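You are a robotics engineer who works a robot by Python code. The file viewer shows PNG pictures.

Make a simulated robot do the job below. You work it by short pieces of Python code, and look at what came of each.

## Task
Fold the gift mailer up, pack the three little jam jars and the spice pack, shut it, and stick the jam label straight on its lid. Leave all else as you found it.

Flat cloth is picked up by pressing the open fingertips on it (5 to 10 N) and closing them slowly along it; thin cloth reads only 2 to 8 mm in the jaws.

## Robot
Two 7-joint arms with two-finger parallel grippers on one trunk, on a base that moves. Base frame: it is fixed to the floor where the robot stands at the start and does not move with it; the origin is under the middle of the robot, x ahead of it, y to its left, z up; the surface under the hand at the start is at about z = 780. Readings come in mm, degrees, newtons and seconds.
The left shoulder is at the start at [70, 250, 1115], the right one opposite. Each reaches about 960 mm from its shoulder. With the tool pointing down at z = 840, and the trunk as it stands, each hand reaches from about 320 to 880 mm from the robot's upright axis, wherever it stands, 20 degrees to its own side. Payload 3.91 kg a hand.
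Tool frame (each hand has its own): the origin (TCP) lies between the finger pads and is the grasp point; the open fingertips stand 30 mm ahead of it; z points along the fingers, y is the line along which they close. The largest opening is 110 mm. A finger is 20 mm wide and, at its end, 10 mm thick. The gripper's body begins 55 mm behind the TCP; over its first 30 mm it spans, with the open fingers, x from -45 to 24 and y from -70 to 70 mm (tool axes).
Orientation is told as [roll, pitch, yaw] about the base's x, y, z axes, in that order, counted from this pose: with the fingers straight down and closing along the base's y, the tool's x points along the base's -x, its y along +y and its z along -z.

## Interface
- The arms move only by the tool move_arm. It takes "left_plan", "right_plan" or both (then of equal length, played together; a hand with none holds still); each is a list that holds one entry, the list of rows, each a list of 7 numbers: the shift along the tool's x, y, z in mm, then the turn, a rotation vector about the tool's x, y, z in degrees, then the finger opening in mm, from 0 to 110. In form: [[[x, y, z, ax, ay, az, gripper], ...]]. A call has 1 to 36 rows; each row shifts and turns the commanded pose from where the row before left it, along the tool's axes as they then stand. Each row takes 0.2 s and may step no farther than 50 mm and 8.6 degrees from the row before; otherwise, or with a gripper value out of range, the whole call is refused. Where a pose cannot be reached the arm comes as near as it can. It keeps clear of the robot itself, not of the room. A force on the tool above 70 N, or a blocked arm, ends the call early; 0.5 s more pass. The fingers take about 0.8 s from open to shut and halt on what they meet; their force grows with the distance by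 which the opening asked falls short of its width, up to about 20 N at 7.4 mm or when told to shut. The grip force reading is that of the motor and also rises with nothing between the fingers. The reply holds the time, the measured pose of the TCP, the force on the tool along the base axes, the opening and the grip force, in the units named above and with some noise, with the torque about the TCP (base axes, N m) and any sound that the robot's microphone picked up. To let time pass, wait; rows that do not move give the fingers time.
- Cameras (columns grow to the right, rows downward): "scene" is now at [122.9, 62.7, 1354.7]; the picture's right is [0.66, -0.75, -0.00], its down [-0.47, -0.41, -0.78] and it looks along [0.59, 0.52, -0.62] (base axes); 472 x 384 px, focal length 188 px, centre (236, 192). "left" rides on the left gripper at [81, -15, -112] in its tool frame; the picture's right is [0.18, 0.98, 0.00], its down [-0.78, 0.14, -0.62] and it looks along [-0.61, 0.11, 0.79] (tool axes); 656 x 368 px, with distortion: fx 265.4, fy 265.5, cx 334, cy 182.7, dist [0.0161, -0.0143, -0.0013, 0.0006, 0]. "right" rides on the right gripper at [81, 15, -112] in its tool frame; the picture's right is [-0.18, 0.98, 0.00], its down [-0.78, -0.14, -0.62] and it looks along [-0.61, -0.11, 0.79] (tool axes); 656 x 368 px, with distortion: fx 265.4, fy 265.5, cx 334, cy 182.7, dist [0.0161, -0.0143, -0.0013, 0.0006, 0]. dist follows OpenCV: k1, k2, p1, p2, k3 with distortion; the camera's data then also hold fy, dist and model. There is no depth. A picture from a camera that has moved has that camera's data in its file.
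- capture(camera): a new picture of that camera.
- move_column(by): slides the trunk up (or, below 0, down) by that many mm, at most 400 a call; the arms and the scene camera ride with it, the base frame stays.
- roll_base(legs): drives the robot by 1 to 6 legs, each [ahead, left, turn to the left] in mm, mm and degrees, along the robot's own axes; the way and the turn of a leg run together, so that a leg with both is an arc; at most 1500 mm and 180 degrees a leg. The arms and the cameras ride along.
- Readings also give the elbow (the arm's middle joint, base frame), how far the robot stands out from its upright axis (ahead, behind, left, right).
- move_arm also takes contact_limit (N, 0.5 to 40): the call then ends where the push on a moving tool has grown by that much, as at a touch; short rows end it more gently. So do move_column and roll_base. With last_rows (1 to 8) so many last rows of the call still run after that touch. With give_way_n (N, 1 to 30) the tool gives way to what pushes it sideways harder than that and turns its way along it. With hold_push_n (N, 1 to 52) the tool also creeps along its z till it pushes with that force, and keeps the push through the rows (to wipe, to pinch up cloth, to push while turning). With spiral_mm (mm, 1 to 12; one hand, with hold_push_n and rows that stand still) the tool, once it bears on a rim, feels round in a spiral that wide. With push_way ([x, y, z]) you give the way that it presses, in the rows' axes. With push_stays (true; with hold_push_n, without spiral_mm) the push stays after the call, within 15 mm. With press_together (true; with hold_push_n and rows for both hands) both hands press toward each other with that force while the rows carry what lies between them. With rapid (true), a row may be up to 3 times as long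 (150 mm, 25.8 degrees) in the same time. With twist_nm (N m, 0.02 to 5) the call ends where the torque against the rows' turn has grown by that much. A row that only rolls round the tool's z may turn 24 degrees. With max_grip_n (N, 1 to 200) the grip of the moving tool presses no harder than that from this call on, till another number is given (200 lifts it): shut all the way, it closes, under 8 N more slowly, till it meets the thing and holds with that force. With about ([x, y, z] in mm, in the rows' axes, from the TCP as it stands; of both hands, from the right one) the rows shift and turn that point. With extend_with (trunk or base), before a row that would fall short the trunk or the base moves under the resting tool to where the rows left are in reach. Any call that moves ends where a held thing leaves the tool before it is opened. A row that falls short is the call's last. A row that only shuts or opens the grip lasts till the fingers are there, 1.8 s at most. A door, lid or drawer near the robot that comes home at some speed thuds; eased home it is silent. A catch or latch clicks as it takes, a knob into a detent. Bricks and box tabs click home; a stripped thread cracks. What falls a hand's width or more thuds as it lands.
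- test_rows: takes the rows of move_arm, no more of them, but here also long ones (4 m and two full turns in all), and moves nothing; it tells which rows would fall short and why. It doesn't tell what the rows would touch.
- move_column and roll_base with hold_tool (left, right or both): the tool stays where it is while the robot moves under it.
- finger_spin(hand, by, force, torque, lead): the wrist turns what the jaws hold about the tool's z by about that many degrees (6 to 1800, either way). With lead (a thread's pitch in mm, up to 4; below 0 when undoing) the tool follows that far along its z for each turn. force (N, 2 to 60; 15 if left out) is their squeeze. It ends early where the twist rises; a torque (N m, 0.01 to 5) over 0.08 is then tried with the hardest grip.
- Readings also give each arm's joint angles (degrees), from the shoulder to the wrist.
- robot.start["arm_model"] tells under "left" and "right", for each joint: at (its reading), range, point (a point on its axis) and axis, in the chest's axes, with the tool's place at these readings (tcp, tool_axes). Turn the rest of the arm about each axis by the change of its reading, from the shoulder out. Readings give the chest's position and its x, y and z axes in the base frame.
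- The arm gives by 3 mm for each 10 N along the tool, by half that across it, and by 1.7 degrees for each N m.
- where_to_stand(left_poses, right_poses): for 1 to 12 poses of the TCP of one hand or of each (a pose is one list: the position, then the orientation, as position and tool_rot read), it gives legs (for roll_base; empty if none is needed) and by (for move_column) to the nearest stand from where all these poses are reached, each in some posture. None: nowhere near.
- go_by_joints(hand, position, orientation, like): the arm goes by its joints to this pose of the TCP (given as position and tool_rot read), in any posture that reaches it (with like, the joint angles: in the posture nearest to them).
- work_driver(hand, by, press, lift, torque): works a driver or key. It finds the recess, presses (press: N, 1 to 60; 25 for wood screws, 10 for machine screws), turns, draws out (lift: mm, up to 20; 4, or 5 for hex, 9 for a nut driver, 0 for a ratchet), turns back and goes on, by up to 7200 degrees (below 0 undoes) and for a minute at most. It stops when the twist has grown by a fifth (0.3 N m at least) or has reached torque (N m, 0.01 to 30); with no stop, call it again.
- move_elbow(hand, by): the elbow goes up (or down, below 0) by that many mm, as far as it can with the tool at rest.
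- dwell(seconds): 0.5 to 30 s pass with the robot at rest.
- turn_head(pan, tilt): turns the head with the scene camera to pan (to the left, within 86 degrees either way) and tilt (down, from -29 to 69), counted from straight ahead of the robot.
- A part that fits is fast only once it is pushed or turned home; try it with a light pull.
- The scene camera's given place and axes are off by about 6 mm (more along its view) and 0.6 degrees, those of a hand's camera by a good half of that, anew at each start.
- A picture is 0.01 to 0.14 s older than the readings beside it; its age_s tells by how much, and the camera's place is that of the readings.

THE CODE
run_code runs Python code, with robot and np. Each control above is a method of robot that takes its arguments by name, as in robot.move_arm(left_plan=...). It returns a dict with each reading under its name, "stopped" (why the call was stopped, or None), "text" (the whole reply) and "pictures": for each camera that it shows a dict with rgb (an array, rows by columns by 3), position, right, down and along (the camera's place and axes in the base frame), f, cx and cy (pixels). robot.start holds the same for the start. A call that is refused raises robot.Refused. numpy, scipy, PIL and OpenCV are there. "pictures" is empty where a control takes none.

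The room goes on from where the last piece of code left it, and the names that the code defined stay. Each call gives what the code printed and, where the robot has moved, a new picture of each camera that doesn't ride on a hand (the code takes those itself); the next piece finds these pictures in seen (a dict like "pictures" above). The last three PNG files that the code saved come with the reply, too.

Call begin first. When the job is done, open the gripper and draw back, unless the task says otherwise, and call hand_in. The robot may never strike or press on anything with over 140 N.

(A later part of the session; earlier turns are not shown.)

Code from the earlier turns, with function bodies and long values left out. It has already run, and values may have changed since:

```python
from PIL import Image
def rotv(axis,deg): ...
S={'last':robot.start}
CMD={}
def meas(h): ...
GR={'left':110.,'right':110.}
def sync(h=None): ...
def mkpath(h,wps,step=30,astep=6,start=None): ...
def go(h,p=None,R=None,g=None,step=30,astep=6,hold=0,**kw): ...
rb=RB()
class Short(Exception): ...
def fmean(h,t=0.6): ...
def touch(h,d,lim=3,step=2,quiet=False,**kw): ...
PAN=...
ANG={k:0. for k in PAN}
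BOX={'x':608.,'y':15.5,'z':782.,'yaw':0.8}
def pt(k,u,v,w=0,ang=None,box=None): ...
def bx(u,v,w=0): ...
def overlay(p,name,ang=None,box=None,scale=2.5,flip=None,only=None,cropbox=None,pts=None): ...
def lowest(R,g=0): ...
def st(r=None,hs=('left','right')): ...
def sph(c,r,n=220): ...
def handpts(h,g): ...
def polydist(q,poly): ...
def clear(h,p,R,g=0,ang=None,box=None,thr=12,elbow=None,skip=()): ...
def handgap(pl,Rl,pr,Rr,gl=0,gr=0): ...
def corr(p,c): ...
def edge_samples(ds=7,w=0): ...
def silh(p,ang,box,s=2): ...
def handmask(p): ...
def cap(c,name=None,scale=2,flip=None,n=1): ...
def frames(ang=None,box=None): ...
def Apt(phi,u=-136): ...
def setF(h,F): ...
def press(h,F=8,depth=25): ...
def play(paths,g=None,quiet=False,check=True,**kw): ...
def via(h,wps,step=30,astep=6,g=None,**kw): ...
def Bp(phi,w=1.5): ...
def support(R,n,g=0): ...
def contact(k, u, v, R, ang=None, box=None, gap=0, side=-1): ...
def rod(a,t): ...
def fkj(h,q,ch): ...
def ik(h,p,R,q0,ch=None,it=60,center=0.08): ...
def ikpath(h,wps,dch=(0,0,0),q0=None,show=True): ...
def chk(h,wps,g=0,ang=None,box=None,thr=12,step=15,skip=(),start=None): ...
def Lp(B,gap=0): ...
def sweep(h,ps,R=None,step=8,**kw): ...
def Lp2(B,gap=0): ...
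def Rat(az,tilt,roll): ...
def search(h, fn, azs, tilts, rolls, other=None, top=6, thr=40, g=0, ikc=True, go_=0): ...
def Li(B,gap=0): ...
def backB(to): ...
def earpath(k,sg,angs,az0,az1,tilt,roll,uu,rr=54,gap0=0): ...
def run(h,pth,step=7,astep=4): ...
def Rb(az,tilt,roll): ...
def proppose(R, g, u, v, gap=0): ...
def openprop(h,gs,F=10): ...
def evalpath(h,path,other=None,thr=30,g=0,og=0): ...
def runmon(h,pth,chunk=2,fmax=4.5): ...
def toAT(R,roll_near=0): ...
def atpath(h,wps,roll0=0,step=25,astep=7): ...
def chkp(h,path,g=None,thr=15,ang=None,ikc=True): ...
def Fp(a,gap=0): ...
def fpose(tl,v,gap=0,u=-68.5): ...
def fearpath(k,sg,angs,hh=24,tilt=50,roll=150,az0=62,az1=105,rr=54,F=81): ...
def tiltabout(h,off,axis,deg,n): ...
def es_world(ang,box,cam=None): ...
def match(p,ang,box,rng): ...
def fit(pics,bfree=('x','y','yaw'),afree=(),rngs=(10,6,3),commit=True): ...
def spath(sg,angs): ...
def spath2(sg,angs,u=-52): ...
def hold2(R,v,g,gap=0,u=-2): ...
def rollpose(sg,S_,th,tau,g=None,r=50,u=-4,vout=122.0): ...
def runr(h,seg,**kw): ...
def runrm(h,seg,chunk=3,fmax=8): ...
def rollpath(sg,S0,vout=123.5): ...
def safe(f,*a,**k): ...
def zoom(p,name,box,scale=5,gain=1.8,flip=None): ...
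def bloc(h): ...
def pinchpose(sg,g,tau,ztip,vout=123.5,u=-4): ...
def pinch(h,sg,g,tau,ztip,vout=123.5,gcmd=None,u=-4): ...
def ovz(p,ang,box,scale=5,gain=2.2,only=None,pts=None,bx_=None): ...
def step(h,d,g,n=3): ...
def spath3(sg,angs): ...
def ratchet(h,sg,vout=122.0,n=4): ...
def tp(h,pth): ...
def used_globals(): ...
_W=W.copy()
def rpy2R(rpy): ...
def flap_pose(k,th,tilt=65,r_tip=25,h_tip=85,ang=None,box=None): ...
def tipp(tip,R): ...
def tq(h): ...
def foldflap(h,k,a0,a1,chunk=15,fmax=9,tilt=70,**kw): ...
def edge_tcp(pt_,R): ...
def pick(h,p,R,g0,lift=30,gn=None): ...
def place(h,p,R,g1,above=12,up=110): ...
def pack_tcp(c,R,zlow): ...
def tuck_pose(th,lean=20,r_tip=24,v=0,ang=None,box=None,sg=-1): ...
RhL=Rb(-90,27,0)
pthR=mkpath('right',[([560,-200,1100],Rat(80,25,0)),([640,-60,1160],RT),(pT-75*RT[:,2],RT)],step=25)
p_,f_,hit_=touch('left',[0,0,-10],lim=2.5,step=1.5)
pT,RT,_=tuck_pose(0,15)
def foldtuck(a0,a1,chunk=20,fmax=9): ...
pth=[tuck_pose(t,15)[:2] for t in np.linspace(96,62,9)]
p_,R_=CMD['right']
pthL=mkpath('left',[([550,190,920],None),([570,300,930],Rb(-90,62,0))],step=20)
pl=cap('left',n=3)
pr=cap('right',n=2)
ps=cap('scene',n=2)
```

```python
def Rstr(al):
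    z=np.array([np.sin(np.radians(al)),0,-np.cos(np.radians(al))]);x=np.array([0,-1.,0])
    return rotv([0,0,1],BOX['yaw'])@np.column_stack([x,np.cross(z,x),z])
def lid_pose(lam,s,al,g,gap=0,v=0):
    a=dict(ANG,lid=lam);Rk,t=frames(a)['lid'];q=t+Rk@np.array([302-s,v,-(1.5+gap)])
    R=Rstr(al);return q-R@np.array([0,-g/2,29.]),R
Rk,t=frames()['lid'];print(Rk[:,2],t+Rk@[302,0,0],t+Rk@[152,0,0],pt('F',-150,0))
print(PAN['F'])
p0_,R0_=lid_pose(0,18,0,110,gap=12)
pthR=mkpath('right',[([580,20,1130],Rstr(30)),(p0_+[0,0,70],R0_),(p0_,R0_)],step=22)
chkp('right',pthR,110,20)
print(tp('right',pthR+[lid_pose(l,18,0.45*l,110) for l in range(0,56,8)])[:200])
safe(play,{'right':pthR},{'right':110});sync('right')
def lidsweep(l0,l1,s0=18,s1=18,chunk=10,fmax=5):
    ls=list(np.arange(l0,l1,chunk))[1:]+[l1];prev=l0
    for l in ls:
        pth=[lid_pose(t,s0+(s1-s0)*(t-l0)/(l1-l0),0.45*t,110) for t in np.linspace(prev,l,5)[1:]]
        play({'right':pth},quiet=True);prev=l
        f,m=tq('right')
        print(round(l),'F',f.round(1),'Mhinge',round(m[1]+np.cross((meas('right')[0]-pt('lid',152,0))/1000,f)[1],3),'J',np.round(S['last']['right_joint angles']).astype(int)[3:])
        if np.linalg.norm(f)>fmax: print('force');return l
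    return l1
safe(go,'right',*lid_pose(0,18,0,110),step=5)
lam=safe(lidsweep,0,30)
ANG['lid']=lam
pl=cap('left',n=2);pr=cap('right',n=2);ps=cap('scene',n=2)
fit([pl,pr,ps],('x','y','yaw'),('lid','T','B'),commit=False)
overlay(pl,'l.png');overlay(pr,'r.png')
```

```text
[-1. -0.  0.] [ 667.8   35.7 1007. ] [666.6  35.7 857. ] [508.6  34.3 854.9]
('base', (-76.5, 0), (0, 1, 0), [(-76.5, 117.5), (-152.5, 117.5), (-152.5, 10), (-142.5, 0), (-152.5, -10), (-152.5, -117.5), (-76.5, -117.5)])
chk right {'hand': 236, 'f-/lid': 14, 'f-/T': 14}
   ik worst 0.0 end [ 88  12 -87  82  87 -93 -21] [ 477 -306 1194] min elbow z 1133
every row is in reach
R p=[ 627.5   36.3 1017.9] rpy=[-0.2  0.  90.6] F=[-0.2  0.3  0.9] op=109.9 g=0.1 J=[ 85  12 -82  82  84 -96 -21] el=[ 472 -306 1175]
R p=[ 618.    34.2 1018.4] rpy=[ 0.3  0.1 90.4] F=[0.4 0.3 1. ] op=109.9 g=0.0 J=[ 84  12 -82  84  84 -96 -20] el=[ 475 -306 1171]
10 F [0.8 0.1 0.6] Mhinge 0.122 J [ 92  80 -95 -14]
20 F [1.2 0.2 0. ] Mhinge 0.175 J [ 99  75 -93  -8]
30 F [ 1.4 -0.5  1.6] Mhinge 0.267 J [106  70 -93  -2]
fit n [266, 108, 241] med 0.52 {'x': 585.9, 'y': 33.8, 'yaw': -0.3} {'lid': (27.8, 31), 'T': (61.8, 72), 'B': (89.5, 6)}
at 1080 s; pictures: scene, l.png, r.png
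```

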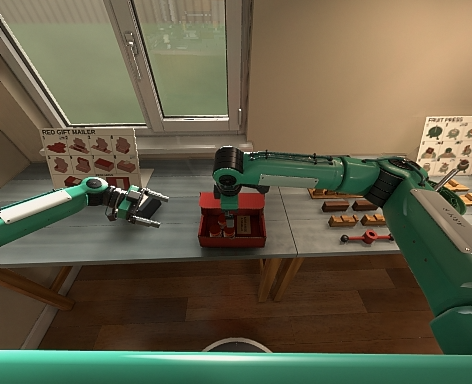

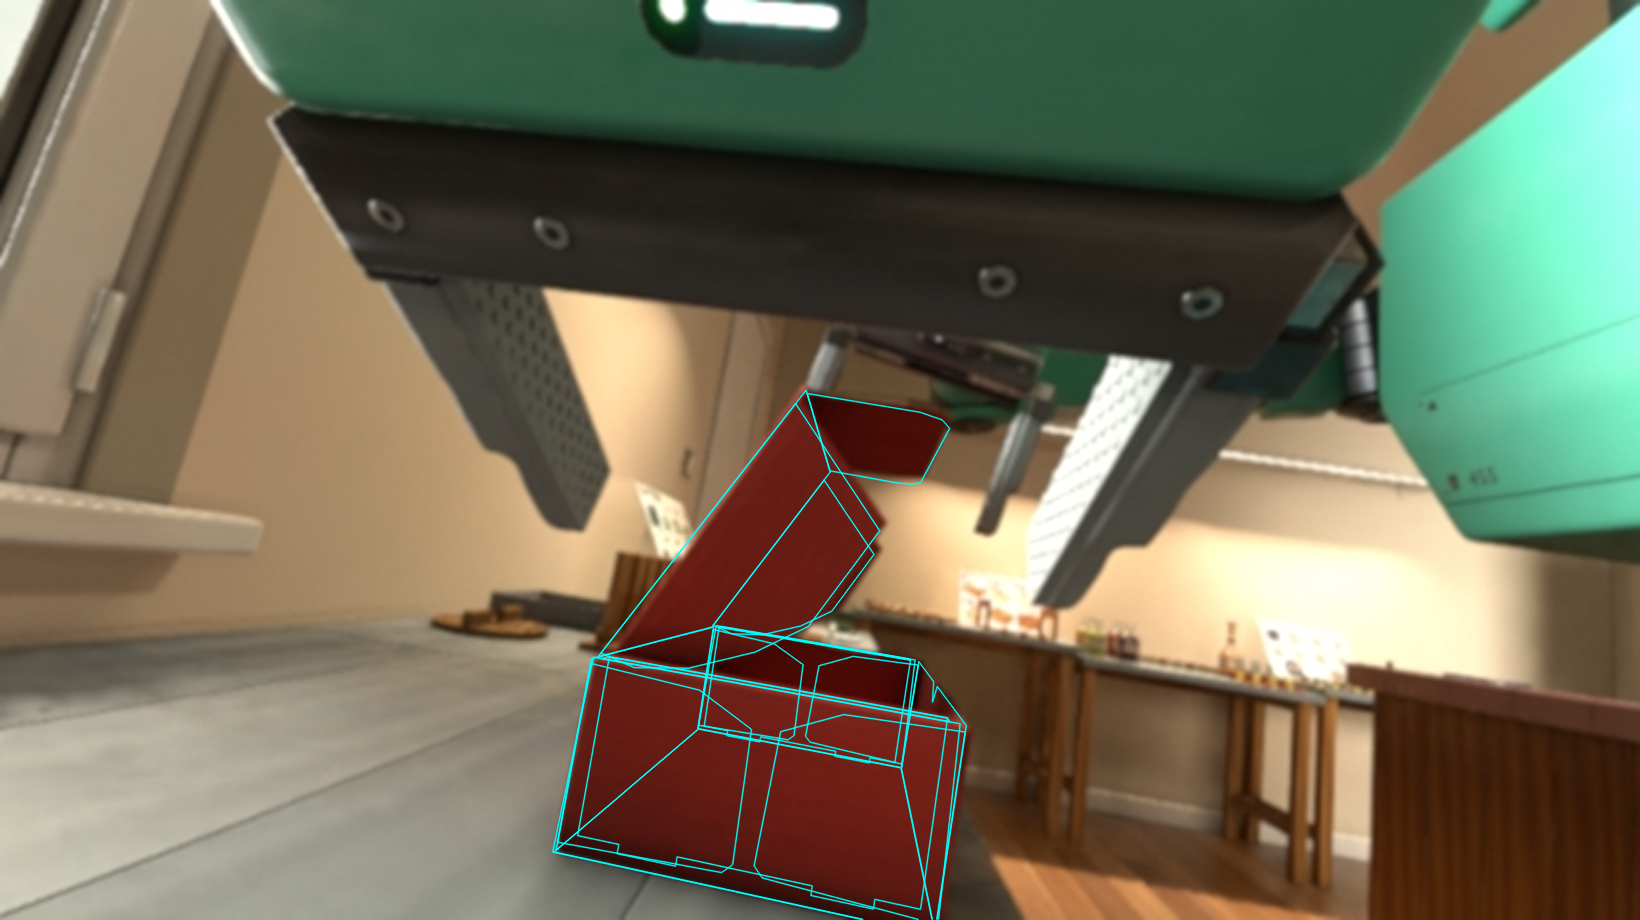

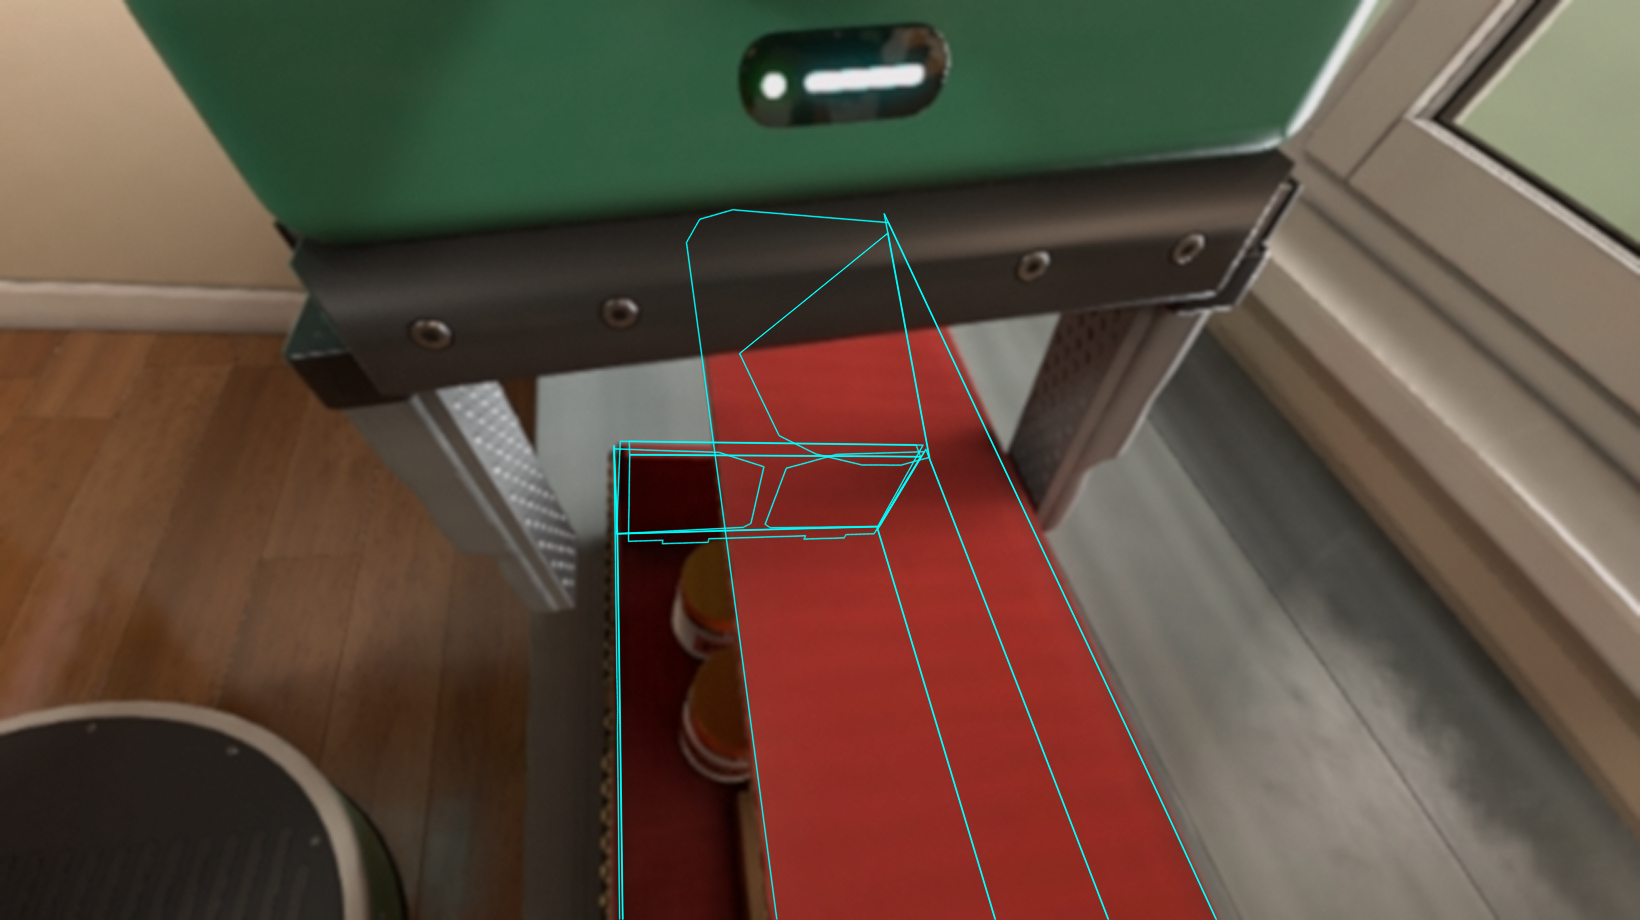

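```python
BOX.update(x=586.8,y=33.3,yaw=0.1);ANG.update(B=89,T=62)
lam=safe(lidsweep,30,51,s0=18,s1=42,chunk=7)
ANG['lid']=lam
pl=cap('left',n=3);pr=cap('right',n=3);ps=cap('scene',n=2)
fit([pl,pr,ps],('x','y','yaw'),('lid','T','B'),commit=False)
overlay(pl,'l.png');overlay(pr,'r.png');zoom(ps,'s.png',(170,160,300,270),8)
```

```text
37 F [ 0.6 -0.2  2.1] Mhinge 0.215 J [109  65 -92   1]
44 F [0.9 0.  1.8] Mhinge 0.219 J [111  59 -91   4]
51 F [0.7 0.3 2.2] Mhinge 0.25 J [112  54 -91   6]
fit n [198, 158, 169] med 0.74 {'x': 585.5, 'y': 34.7, 'yaw': -0.1} {'lid': (50.4, 66), 'T': (60.3, 48), 'B': (88.8, 36)}
at 1085 s; pictures: scene, l.png, r.png, s.png
```

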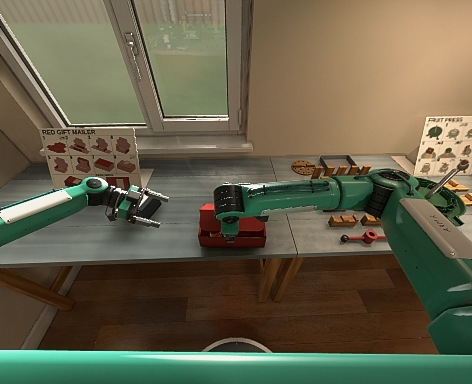

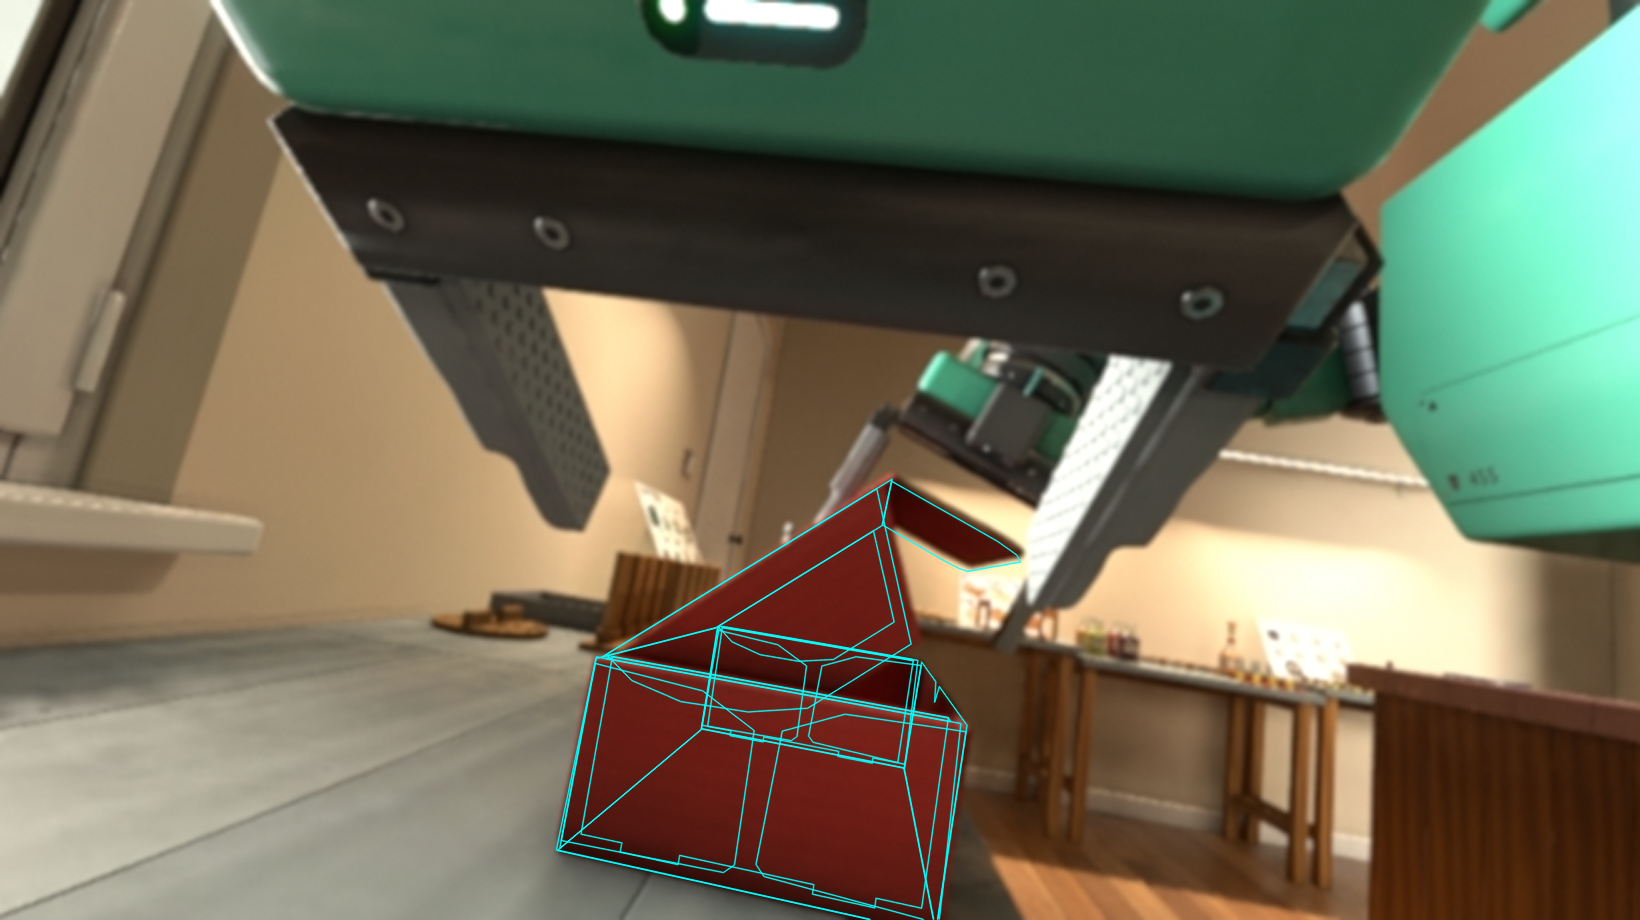

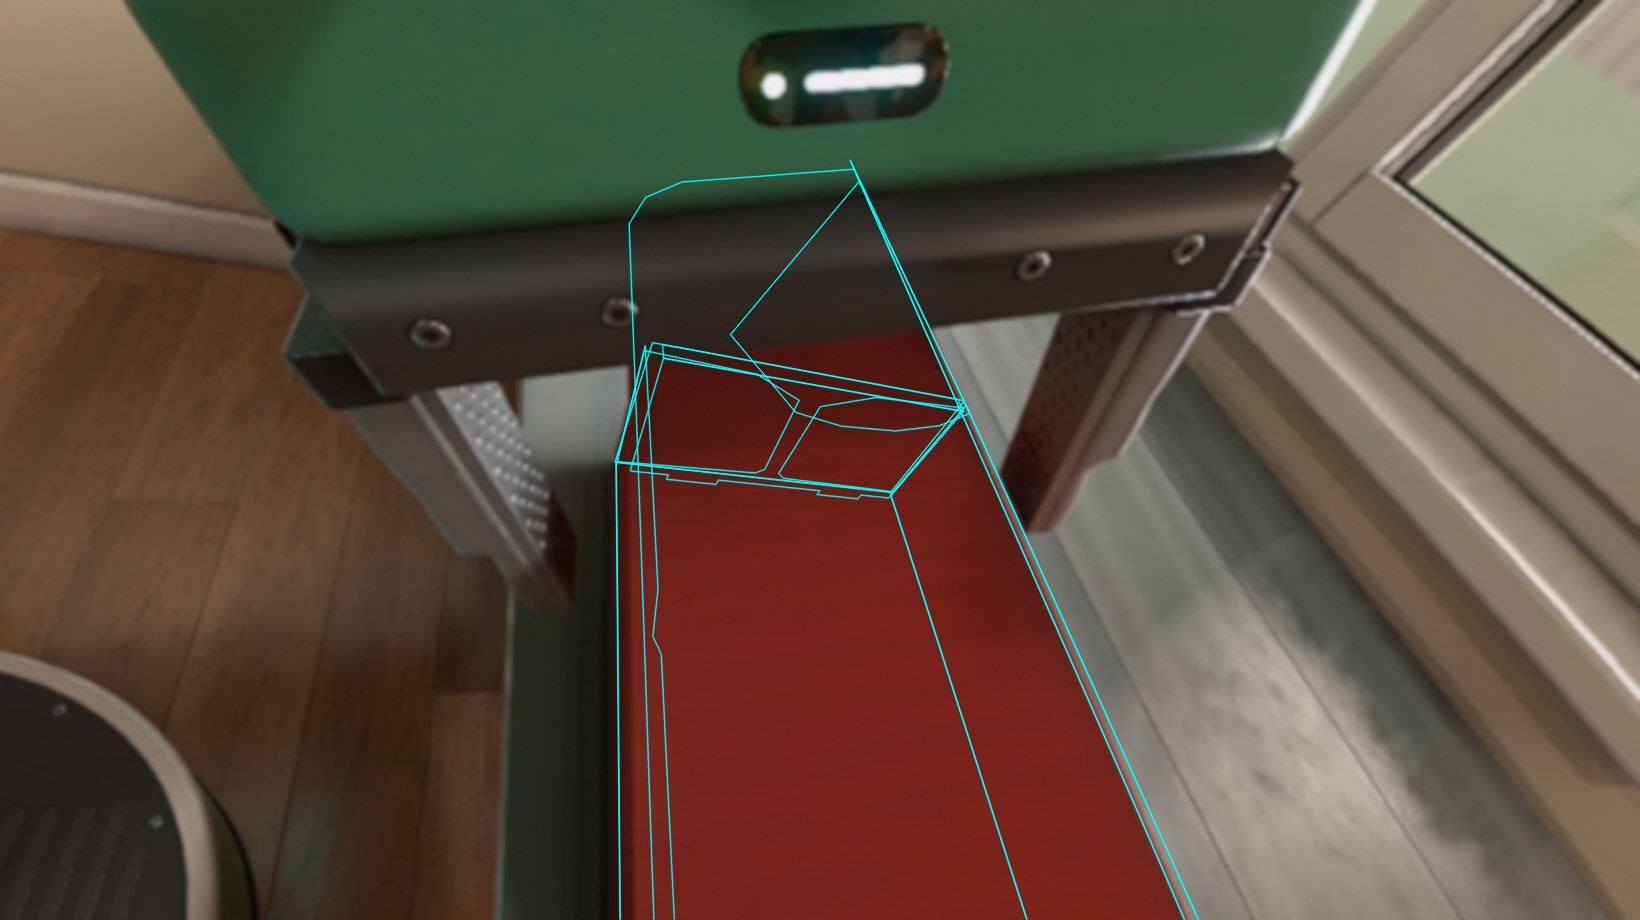

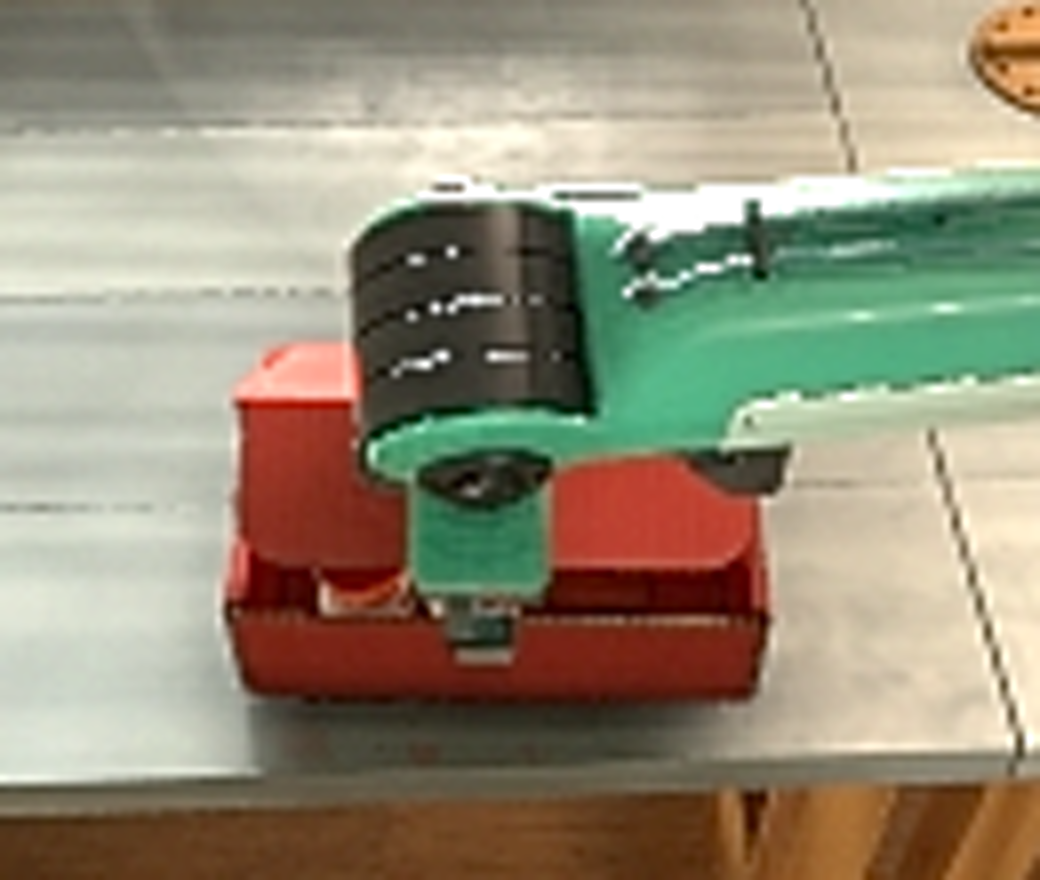

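```python
BOX.update(x=586.5,y=33.5,yaw=0.0);ANG.update(lid=50.6,T=61.5)
RS=Rat(180,0,0)
pthL=mkpath('left',[([620,290,960],Rat(-100,25,0)),([730,220,950],Rat(-140,0,0)),([735,60,900],RS),([715,33.5,850],RS)],step=22)
chkp('left',pthL+[(np.array([681,33.5,848.]),RS)],80,25)
print(len(pthL),tp('left',pthL[:36])[:300])
safe(play,{'left':pthL},{'left':80});sync('left')
pl=cap('left',n=3);overlay(pl,'l.png')
```

```text
chk left {'hand': 44, 'f+/B': 4, 'f+/lid': 4, 'f-/B': 4, 'f-/lid': 4}
   ik worst 0.0 end [  77   13  -95   69   81  -79 -122] [ 466  327 1117] min elbow z 1117
26 every row is in reach
L p=[714.9  31.4 849.5] rpy=[  0.4  -0.2 179.7] F=[ 0.5 -0.7  0.8] op=79.5 g=0.0 J=[  80    9 -100   59   88  -75 -129] el=[ 474  300 1136]
at 1091 s; pictures: scene, l.png
```

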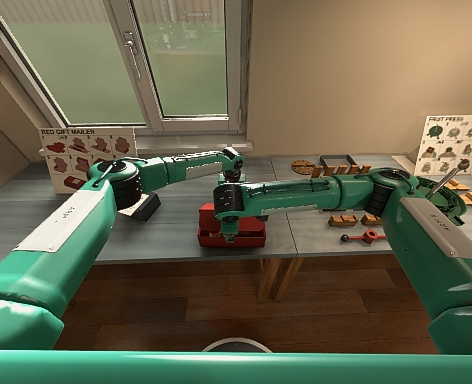

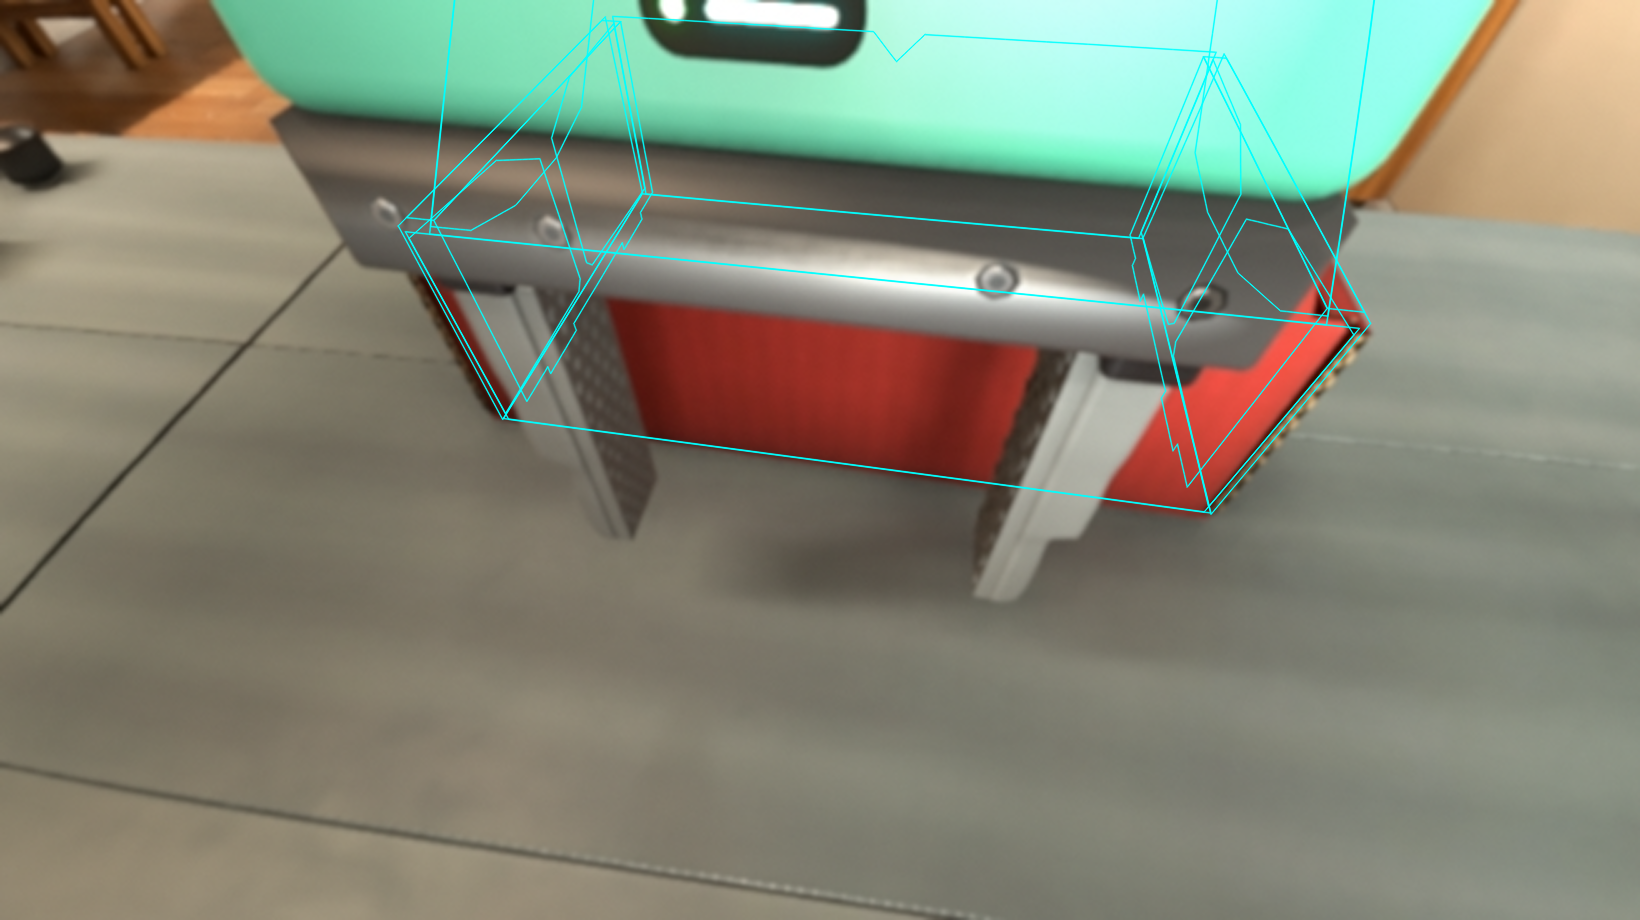

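```python
safe(go,'left',[683,33.5,848],RS,step=8,quiet=True)
f0=np.mean([fmean('left',1.0)[0] for i in range(2)],0)
for i in range(9):
    go('left',CMD['left'][0]+[-1,0,0],quiet=True)
    f,p_=fmean('left',1.0);print(p_,(f-f0).round(2))
    if (f-f0)[0]>0.7: break
pl=cap('left',n=3);overlay(pl,'l.png')
```

```text
[681.3  33.9 846.9] [-0.2 -0.7 -0.1]
[679.9  33.8 847. ] [-0.  -0.1 -0.1]
[678.5  33.3 847. ] [-0.1 -0.   0. ]
[677.8  34.7 846.8] [-0.3 -0.  -0.1]
[677.6  33.6 846.7] [-0.6 -0.2 -0.1]
[677.3  33.5 848.6] [-0.1 -0.3  0.3]
[675.   33.4 849. ] [-0.1 -0.4 -0. ]
[674.8  33.1 849. ] [ 0.1 -0.2  0.2]
[673.   34.8 848.1] [ 0.5 -0.3 -0.1]
at 1107 s; pictures: scene, l.png
```

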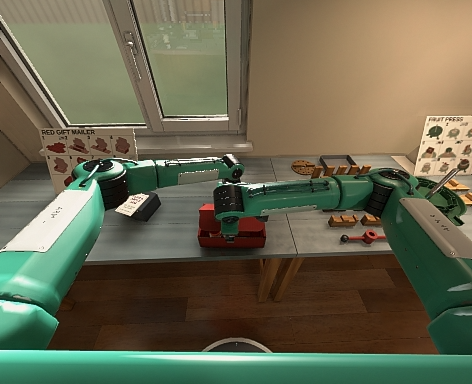

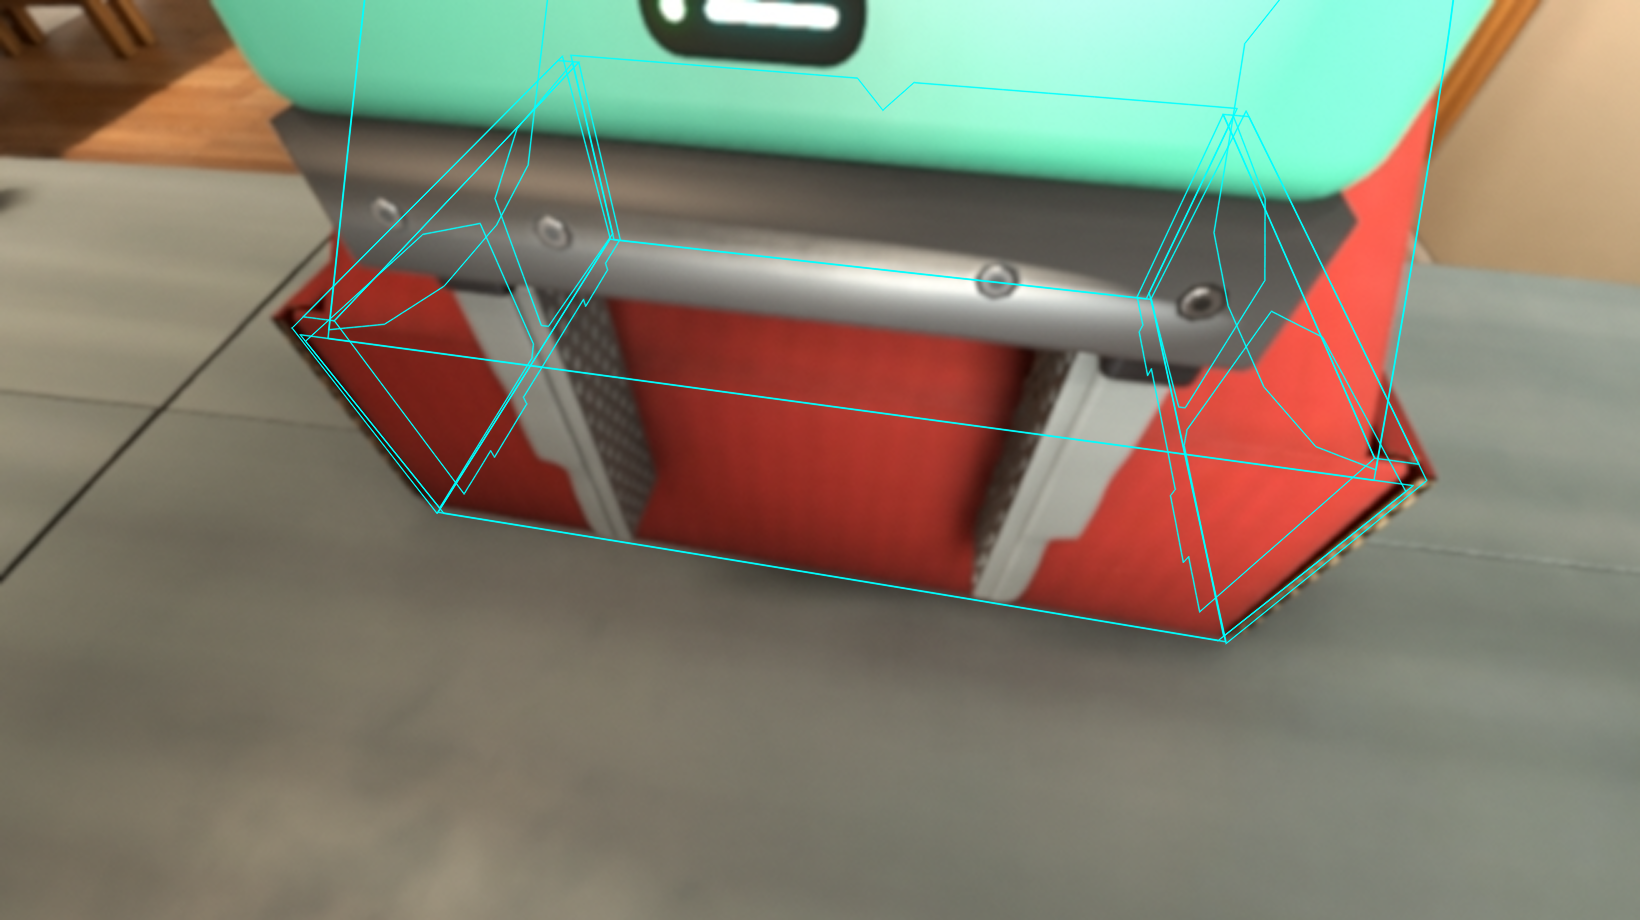

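```python
ANG['B']=90.6
print('hinge',pt('lid',152,0),'front top',pt('F',-152.5,50))
def strad(lam,T,s1,s2,gap2=0):
    a=dict(ANG,lid=lam-0.6,T=T);Fm=frames(a)
    Rk,t=Fm['lid'];P1=t+Rk@np.array([302-s1,0,-1.5]);Rk,t=Fm['T'];P2=t+Rk@np.array([302+s2,0,-1.5-gap2])
    y=P2-P1;g=np.linalg.norm(y);y/=g;x=rotv([0,0,1],BOX['yaw'])@np.array([0,-1.,0]);z=np.cross(x,y)
    R=np.column_stack([x,y,z]);tipT=t+Rk@np.array([371,0,0])
    return (P1+P2)/2-29*z,R,g,a,tipT
def lp2(lam,s,al,g):
    p_,R_=lid_pose(lam-0.6,s,al,g);return p_,R_,g,dict(ANG,lid=lam-0.6)
pA=[lp2(51+7*t,42-14*t,23-3*t,110-6*t) for t in np.linspace(0,1,6)[1:]]+[lp2(58,28,20-16*t,104-4*t) for t in np.linspace(0,1,6)[1:]]
e=strad(58,61.5,28,46,2);print('alpha',np.degrees(np.arcsin(e[1][0,2])),'g',e[2])
alE=np.degrees(np.arcsin(e[1][0,2]))
pA+=[lp2(58,28,4+(alE-4)*t,100+(e[2]-100)*t) for t in np.linspace(0,1,7)[1:]]
pB=[strad(58,T,28+6*(T-61.5)/40,46)[:4] for T in np.linspace(61.5,101,11)]
for p_,R_,g_,a_ in pA[1::2]+pB[::2]:
    print(p_,round(np.degrees(np.arcsin(R_[0,2])),1),round(g_,1),handgap(*meas('left'),p_,R_,80,g_),clear('right',p_,R_,g_,a_,thr=12))
for lam_ in (58,61,63,65,68): print(lam_,strad(lam_,101,34,46)[4])
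```

```text
hinge [662.2  33.5 857. ] front top [506.7  83.5 857.4]
alpha 5.2049646797180245 g 66.574587607248
[510.7  33.5 932.2] 21.8 107.6 47 {'f-/lid': -1}
[504.1  33.5 932.5] 20.6 105.2 55 {'f-/lid': -1}
[501.8  33.5 935.8] 16.8 103.2 58 {'f-/lid': -1}
[504.3  33.5 942.3] 10.4 101.6 58 {'f-/lid': -1}
[507.6  33.5 948.4] 4.0 100.0 53 {'f-/lid': -1}
[513.   33.5 948.4] 4.4 88.9 54 {'f+/T': 11, 'f-/lid': -1}
[518.4  33.5 948.6] 4.8 77.7 50 {'f+/T': 6, 'f-/lid': -1}
[523.8  33.5 948.8] 5.2 66.6 45 {'f+/T': 1, 'f-/lid': -1}
[523.5  33.5 947.8] 6.8 65.8 47 {'f+/T': -1, 'f-/lid': -1}
[523.4  33.5 944.5] 11.3 64.2 53 {'f+/T': -1, 'f-/lid': -1}
[523.7  33.5 941.2] 15.7 62.3 56 {'f+/T': -1, 'f-/lid': -1}
[524.5  33.5 938. ] 20.0 59.9 55 {'f+/T': -1, 'f-/lid': -1}
[525.6  33.5 935.1] 24.2 57.1 55 {'f+/T': -1, 'f-/lid': -1}
[527.   33.5 932.4] 28.4 54.0 54 {'f+/T': -1, 'f-/lid': 0}
58 [510.3  33.5 872.1]
61 [509.7  33.5 864.1]
63 [509.5  33.5 858.8]
65 [509.6  33.5 853.4]
68 [510.   33.5 845.5]
at 1107 s; pictures: none, as the robot has not moved
```

```python
from scipy.optimize import brentq
GS=62.
def stradg(lam,T,s2=46,g=GS,gap2=0):
    s1=brentq(lambda s:strad(lam,T,s,s2,gap2)[2]-g,8,80);return strad(lam,T,s1,s2,gap2),s1
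e,s1E=stradg(58,61.5,gap2=1.5);alE=np.degrees(np.arcsin(e[1][0,2]));print(s1E,alE)
pA=[lp2(51+7*t,42+(s1E-42)*t,23-3*t,110-8*t) for t in np.linspace(0,1,7)[1:]]+[lp2(58,s1E,20+(alE-3-20)*t,102) for t in np.linspace(0,1,6)[1:]]
safe(play,{'right':[x[:2] for x in pA]},{'right':[x[2] for x in pA]})
print(tq('right')[0])
pA2=[lp2(58,s1E,alE-3+3*t,102+(GS-102)*t) for t in np.linspace(0,1,9)[1:]]
safe(play,{'right':[x[:2] for x in pA2]},{'right':[x[2] for x in pA2]})
print(tq('right')[0],tq('left')[0])
pr=cap('right',n=2);overlay(pr,'r0.png',ang=dict(ANG,lid=57.4,T=61.5),only=['lid','T','F'])
def bend(l0,l1,T0,T1,n,s2=46):
    for a,b in zip(np.linspace(0,1,n+1)[:-1],np.linspace(0,1,n+1)[1:]):
        pth=[stradg(l0+(l1-l0)*t,T0+(T1-T0)*t,s2)[0][:2] for t in np.linspace(a,b,4)[1:]]
        play({'right':pth},quiet=True,check=False)
        r=rb.dwell(seconds=0.6);fr=_W.T@np.array(r['right_mean force']);fl=_W.T@np.array(r['left_mean force'])
        print(round(l0+(l1-l0)*b,1),round(T0+(T1-T0)*b,1),'FR',fr.round(1),'FL',fl.round(1),'op',r['right_opening'],'dev',(meas('right')[0]-CMD['right'][0]).round(1))
        if np.linalg.norm(fr)>11: raise Short('force')
safe(bend,58,58,61.5,95,4)
pr=cap('right',n=3);overlay(pr,'r.png',ang=dict(ANG,lid=57.4,T=95),only=['lid','T','F'])
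```

```text
22.363441447647237 8.778070397321375
R p=[502.1  32.6 950.1] rpy=[-5.9 -0.1 89.6] F=[1.9 0.7 0.6] op=102.4 g=0.6 J=[ 78  17 -87 108  72 -93   1] el=[ 462 -334 1126]
[ 1.7 -0.3  0.8]
R p=[519.4  33.  949.7] rpy=[-8.5 -0.1 89.9] F=[-0.8  0.5  1.4] op=62.8 g=0.9 J=[ 78  17 -87 106  70 -92  -1] el=[ 462 -336 1128]
[-1.2 -0.4  1. ] [-0.2 -0.4  0.1]
58.0 69.9 FR [-1.7 -0.7  1.5] FL [ 0.2  0.3 -0.3] op 62.9 dev [-0.2  0.6  0.2]
58.0 78.2 FR [-2.2 -0.2  1.6] FL [-0.1 -0.1  0. ] op 62.6 dev [-0.7 -0.7 -0.1]
58.0 86.6 FR [-2.3 -0.2  1.7] FL [ 0.5  0.2 -0.3] op 62.8 dev [-2.   0.4  0.3]
58.0 95.0 FR [-3.1 -0.1  1.6] FL [1.3 0.3 0.2] op 63.1 dev [ 0.8 -0.1  0.3]
at 1120 s; pictures: scene, r0.png, r.png
```

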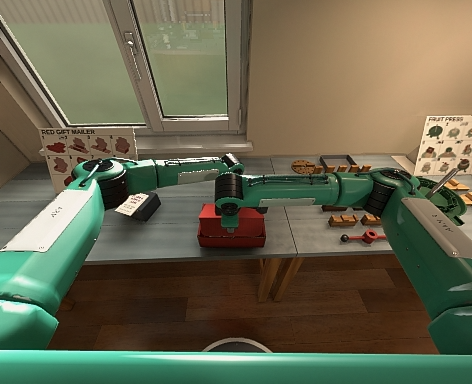

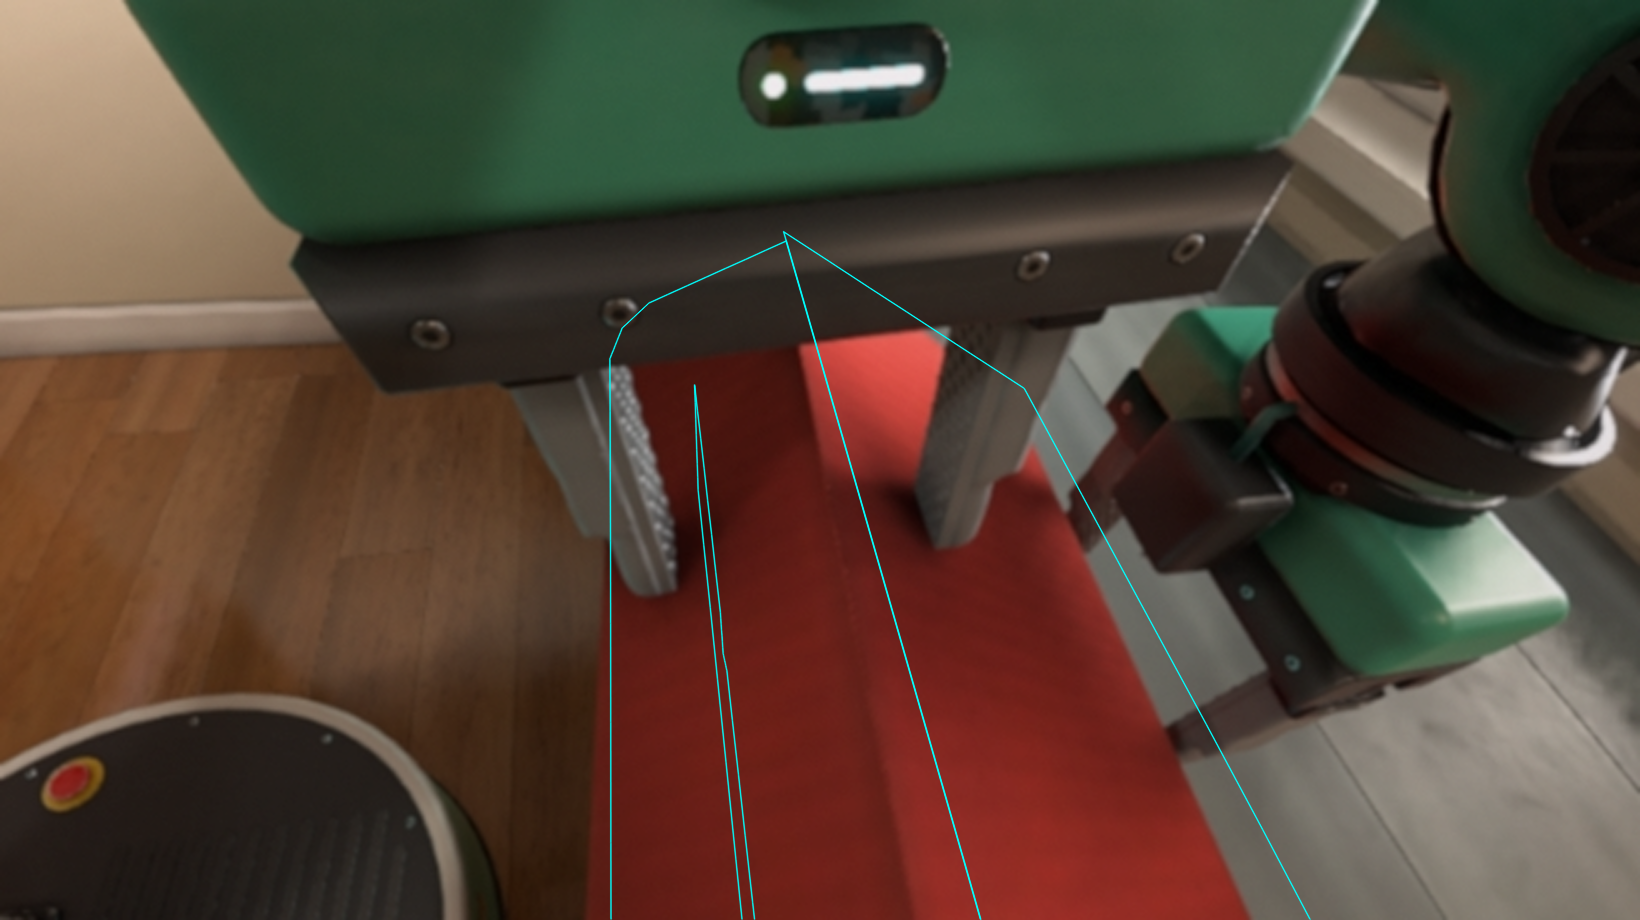

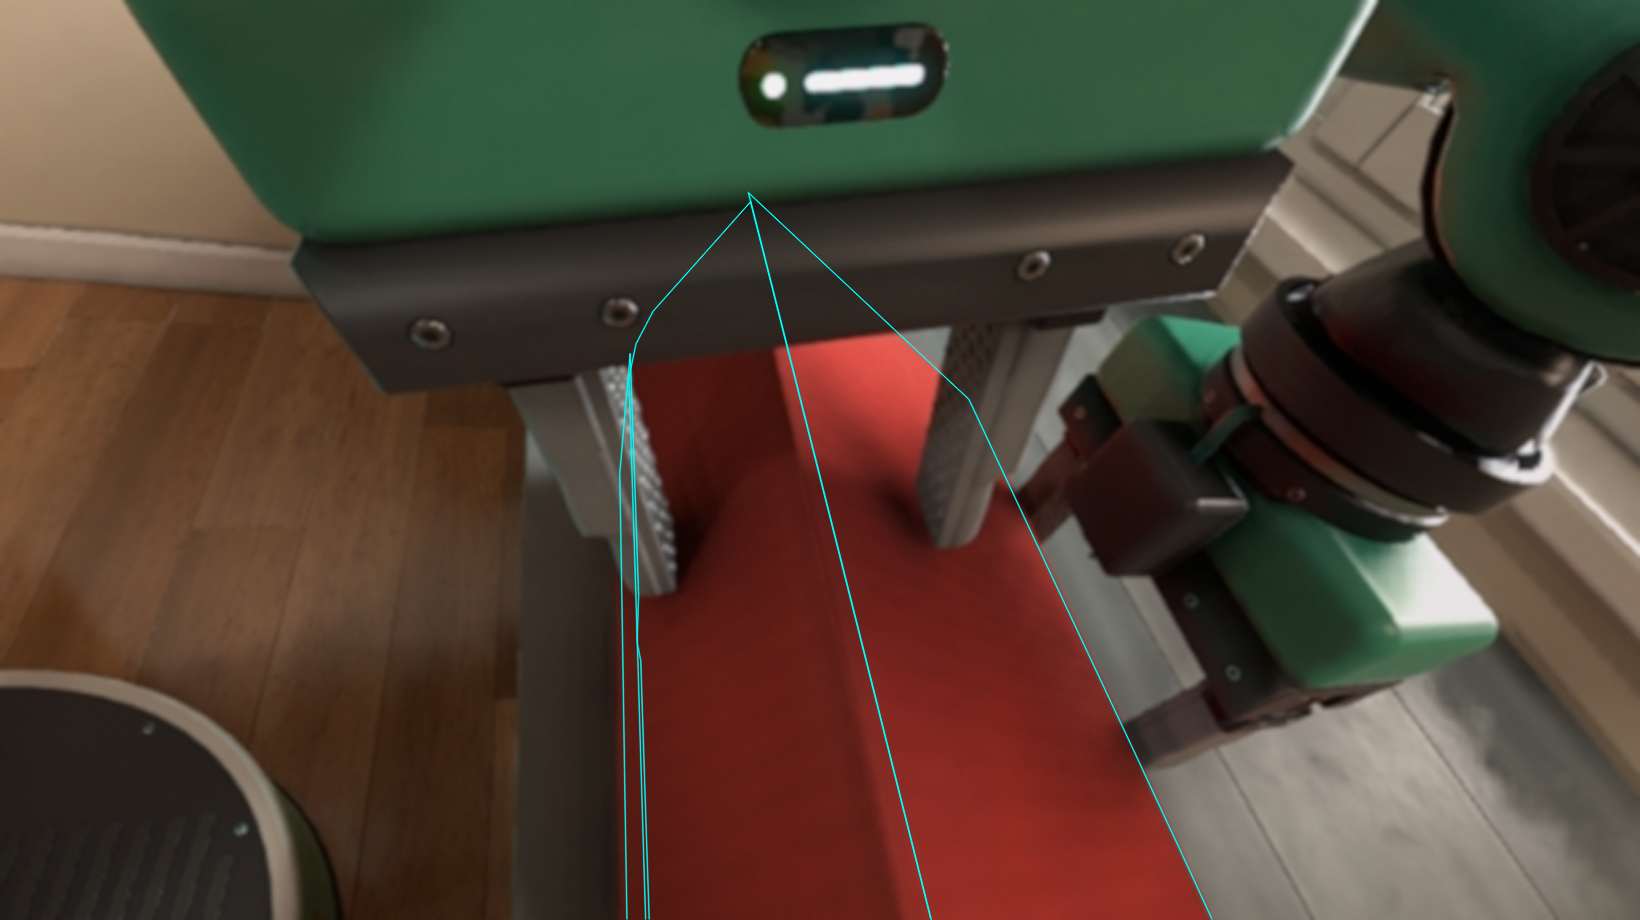

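```python
safe(bend,58,58,95,103,2)
pr=cap('right',n=4);ps=cap('scene',n=4)
overlay(pr,'r.png',ang=dict(ANG,lid=57.4,T=103),only=['lid','T','F'])
def zr(p,name,box,scale,gain=1.0):
    im=np.rot90(p['rgb'],2) if p['cam']!='scene' else p['rgb']
    im=np.clip(im[box[1]:box[3],box[0]:box[2]].astype(float)*gain,0,255).astype(np.uint8)
    Image.fromarray(im).resize((int(im.shape[1]*scale),int(im.shape[0]*scale)),Image.BICUBIC).save(name)
zr(pr,'z.png',(190,140,350,368),5,2.0);zr(ps,'s.png',(185,195,280,260),12,1.8)
```

```text
58.0 99.0 FR [-3.  -0.4  1.5] FL [1.5 0.3 0.4] op 63.0 dev [-1.5 -0.7  0.9]
58.0 103.0 FR [-3.2 -0.3  1.8] FL [1.1 0.3 0.4] op 63.0 dev [-0.4 -0.8  1.2]
at 1123 s; pictures: scene, r.png, z.png, s.png
```

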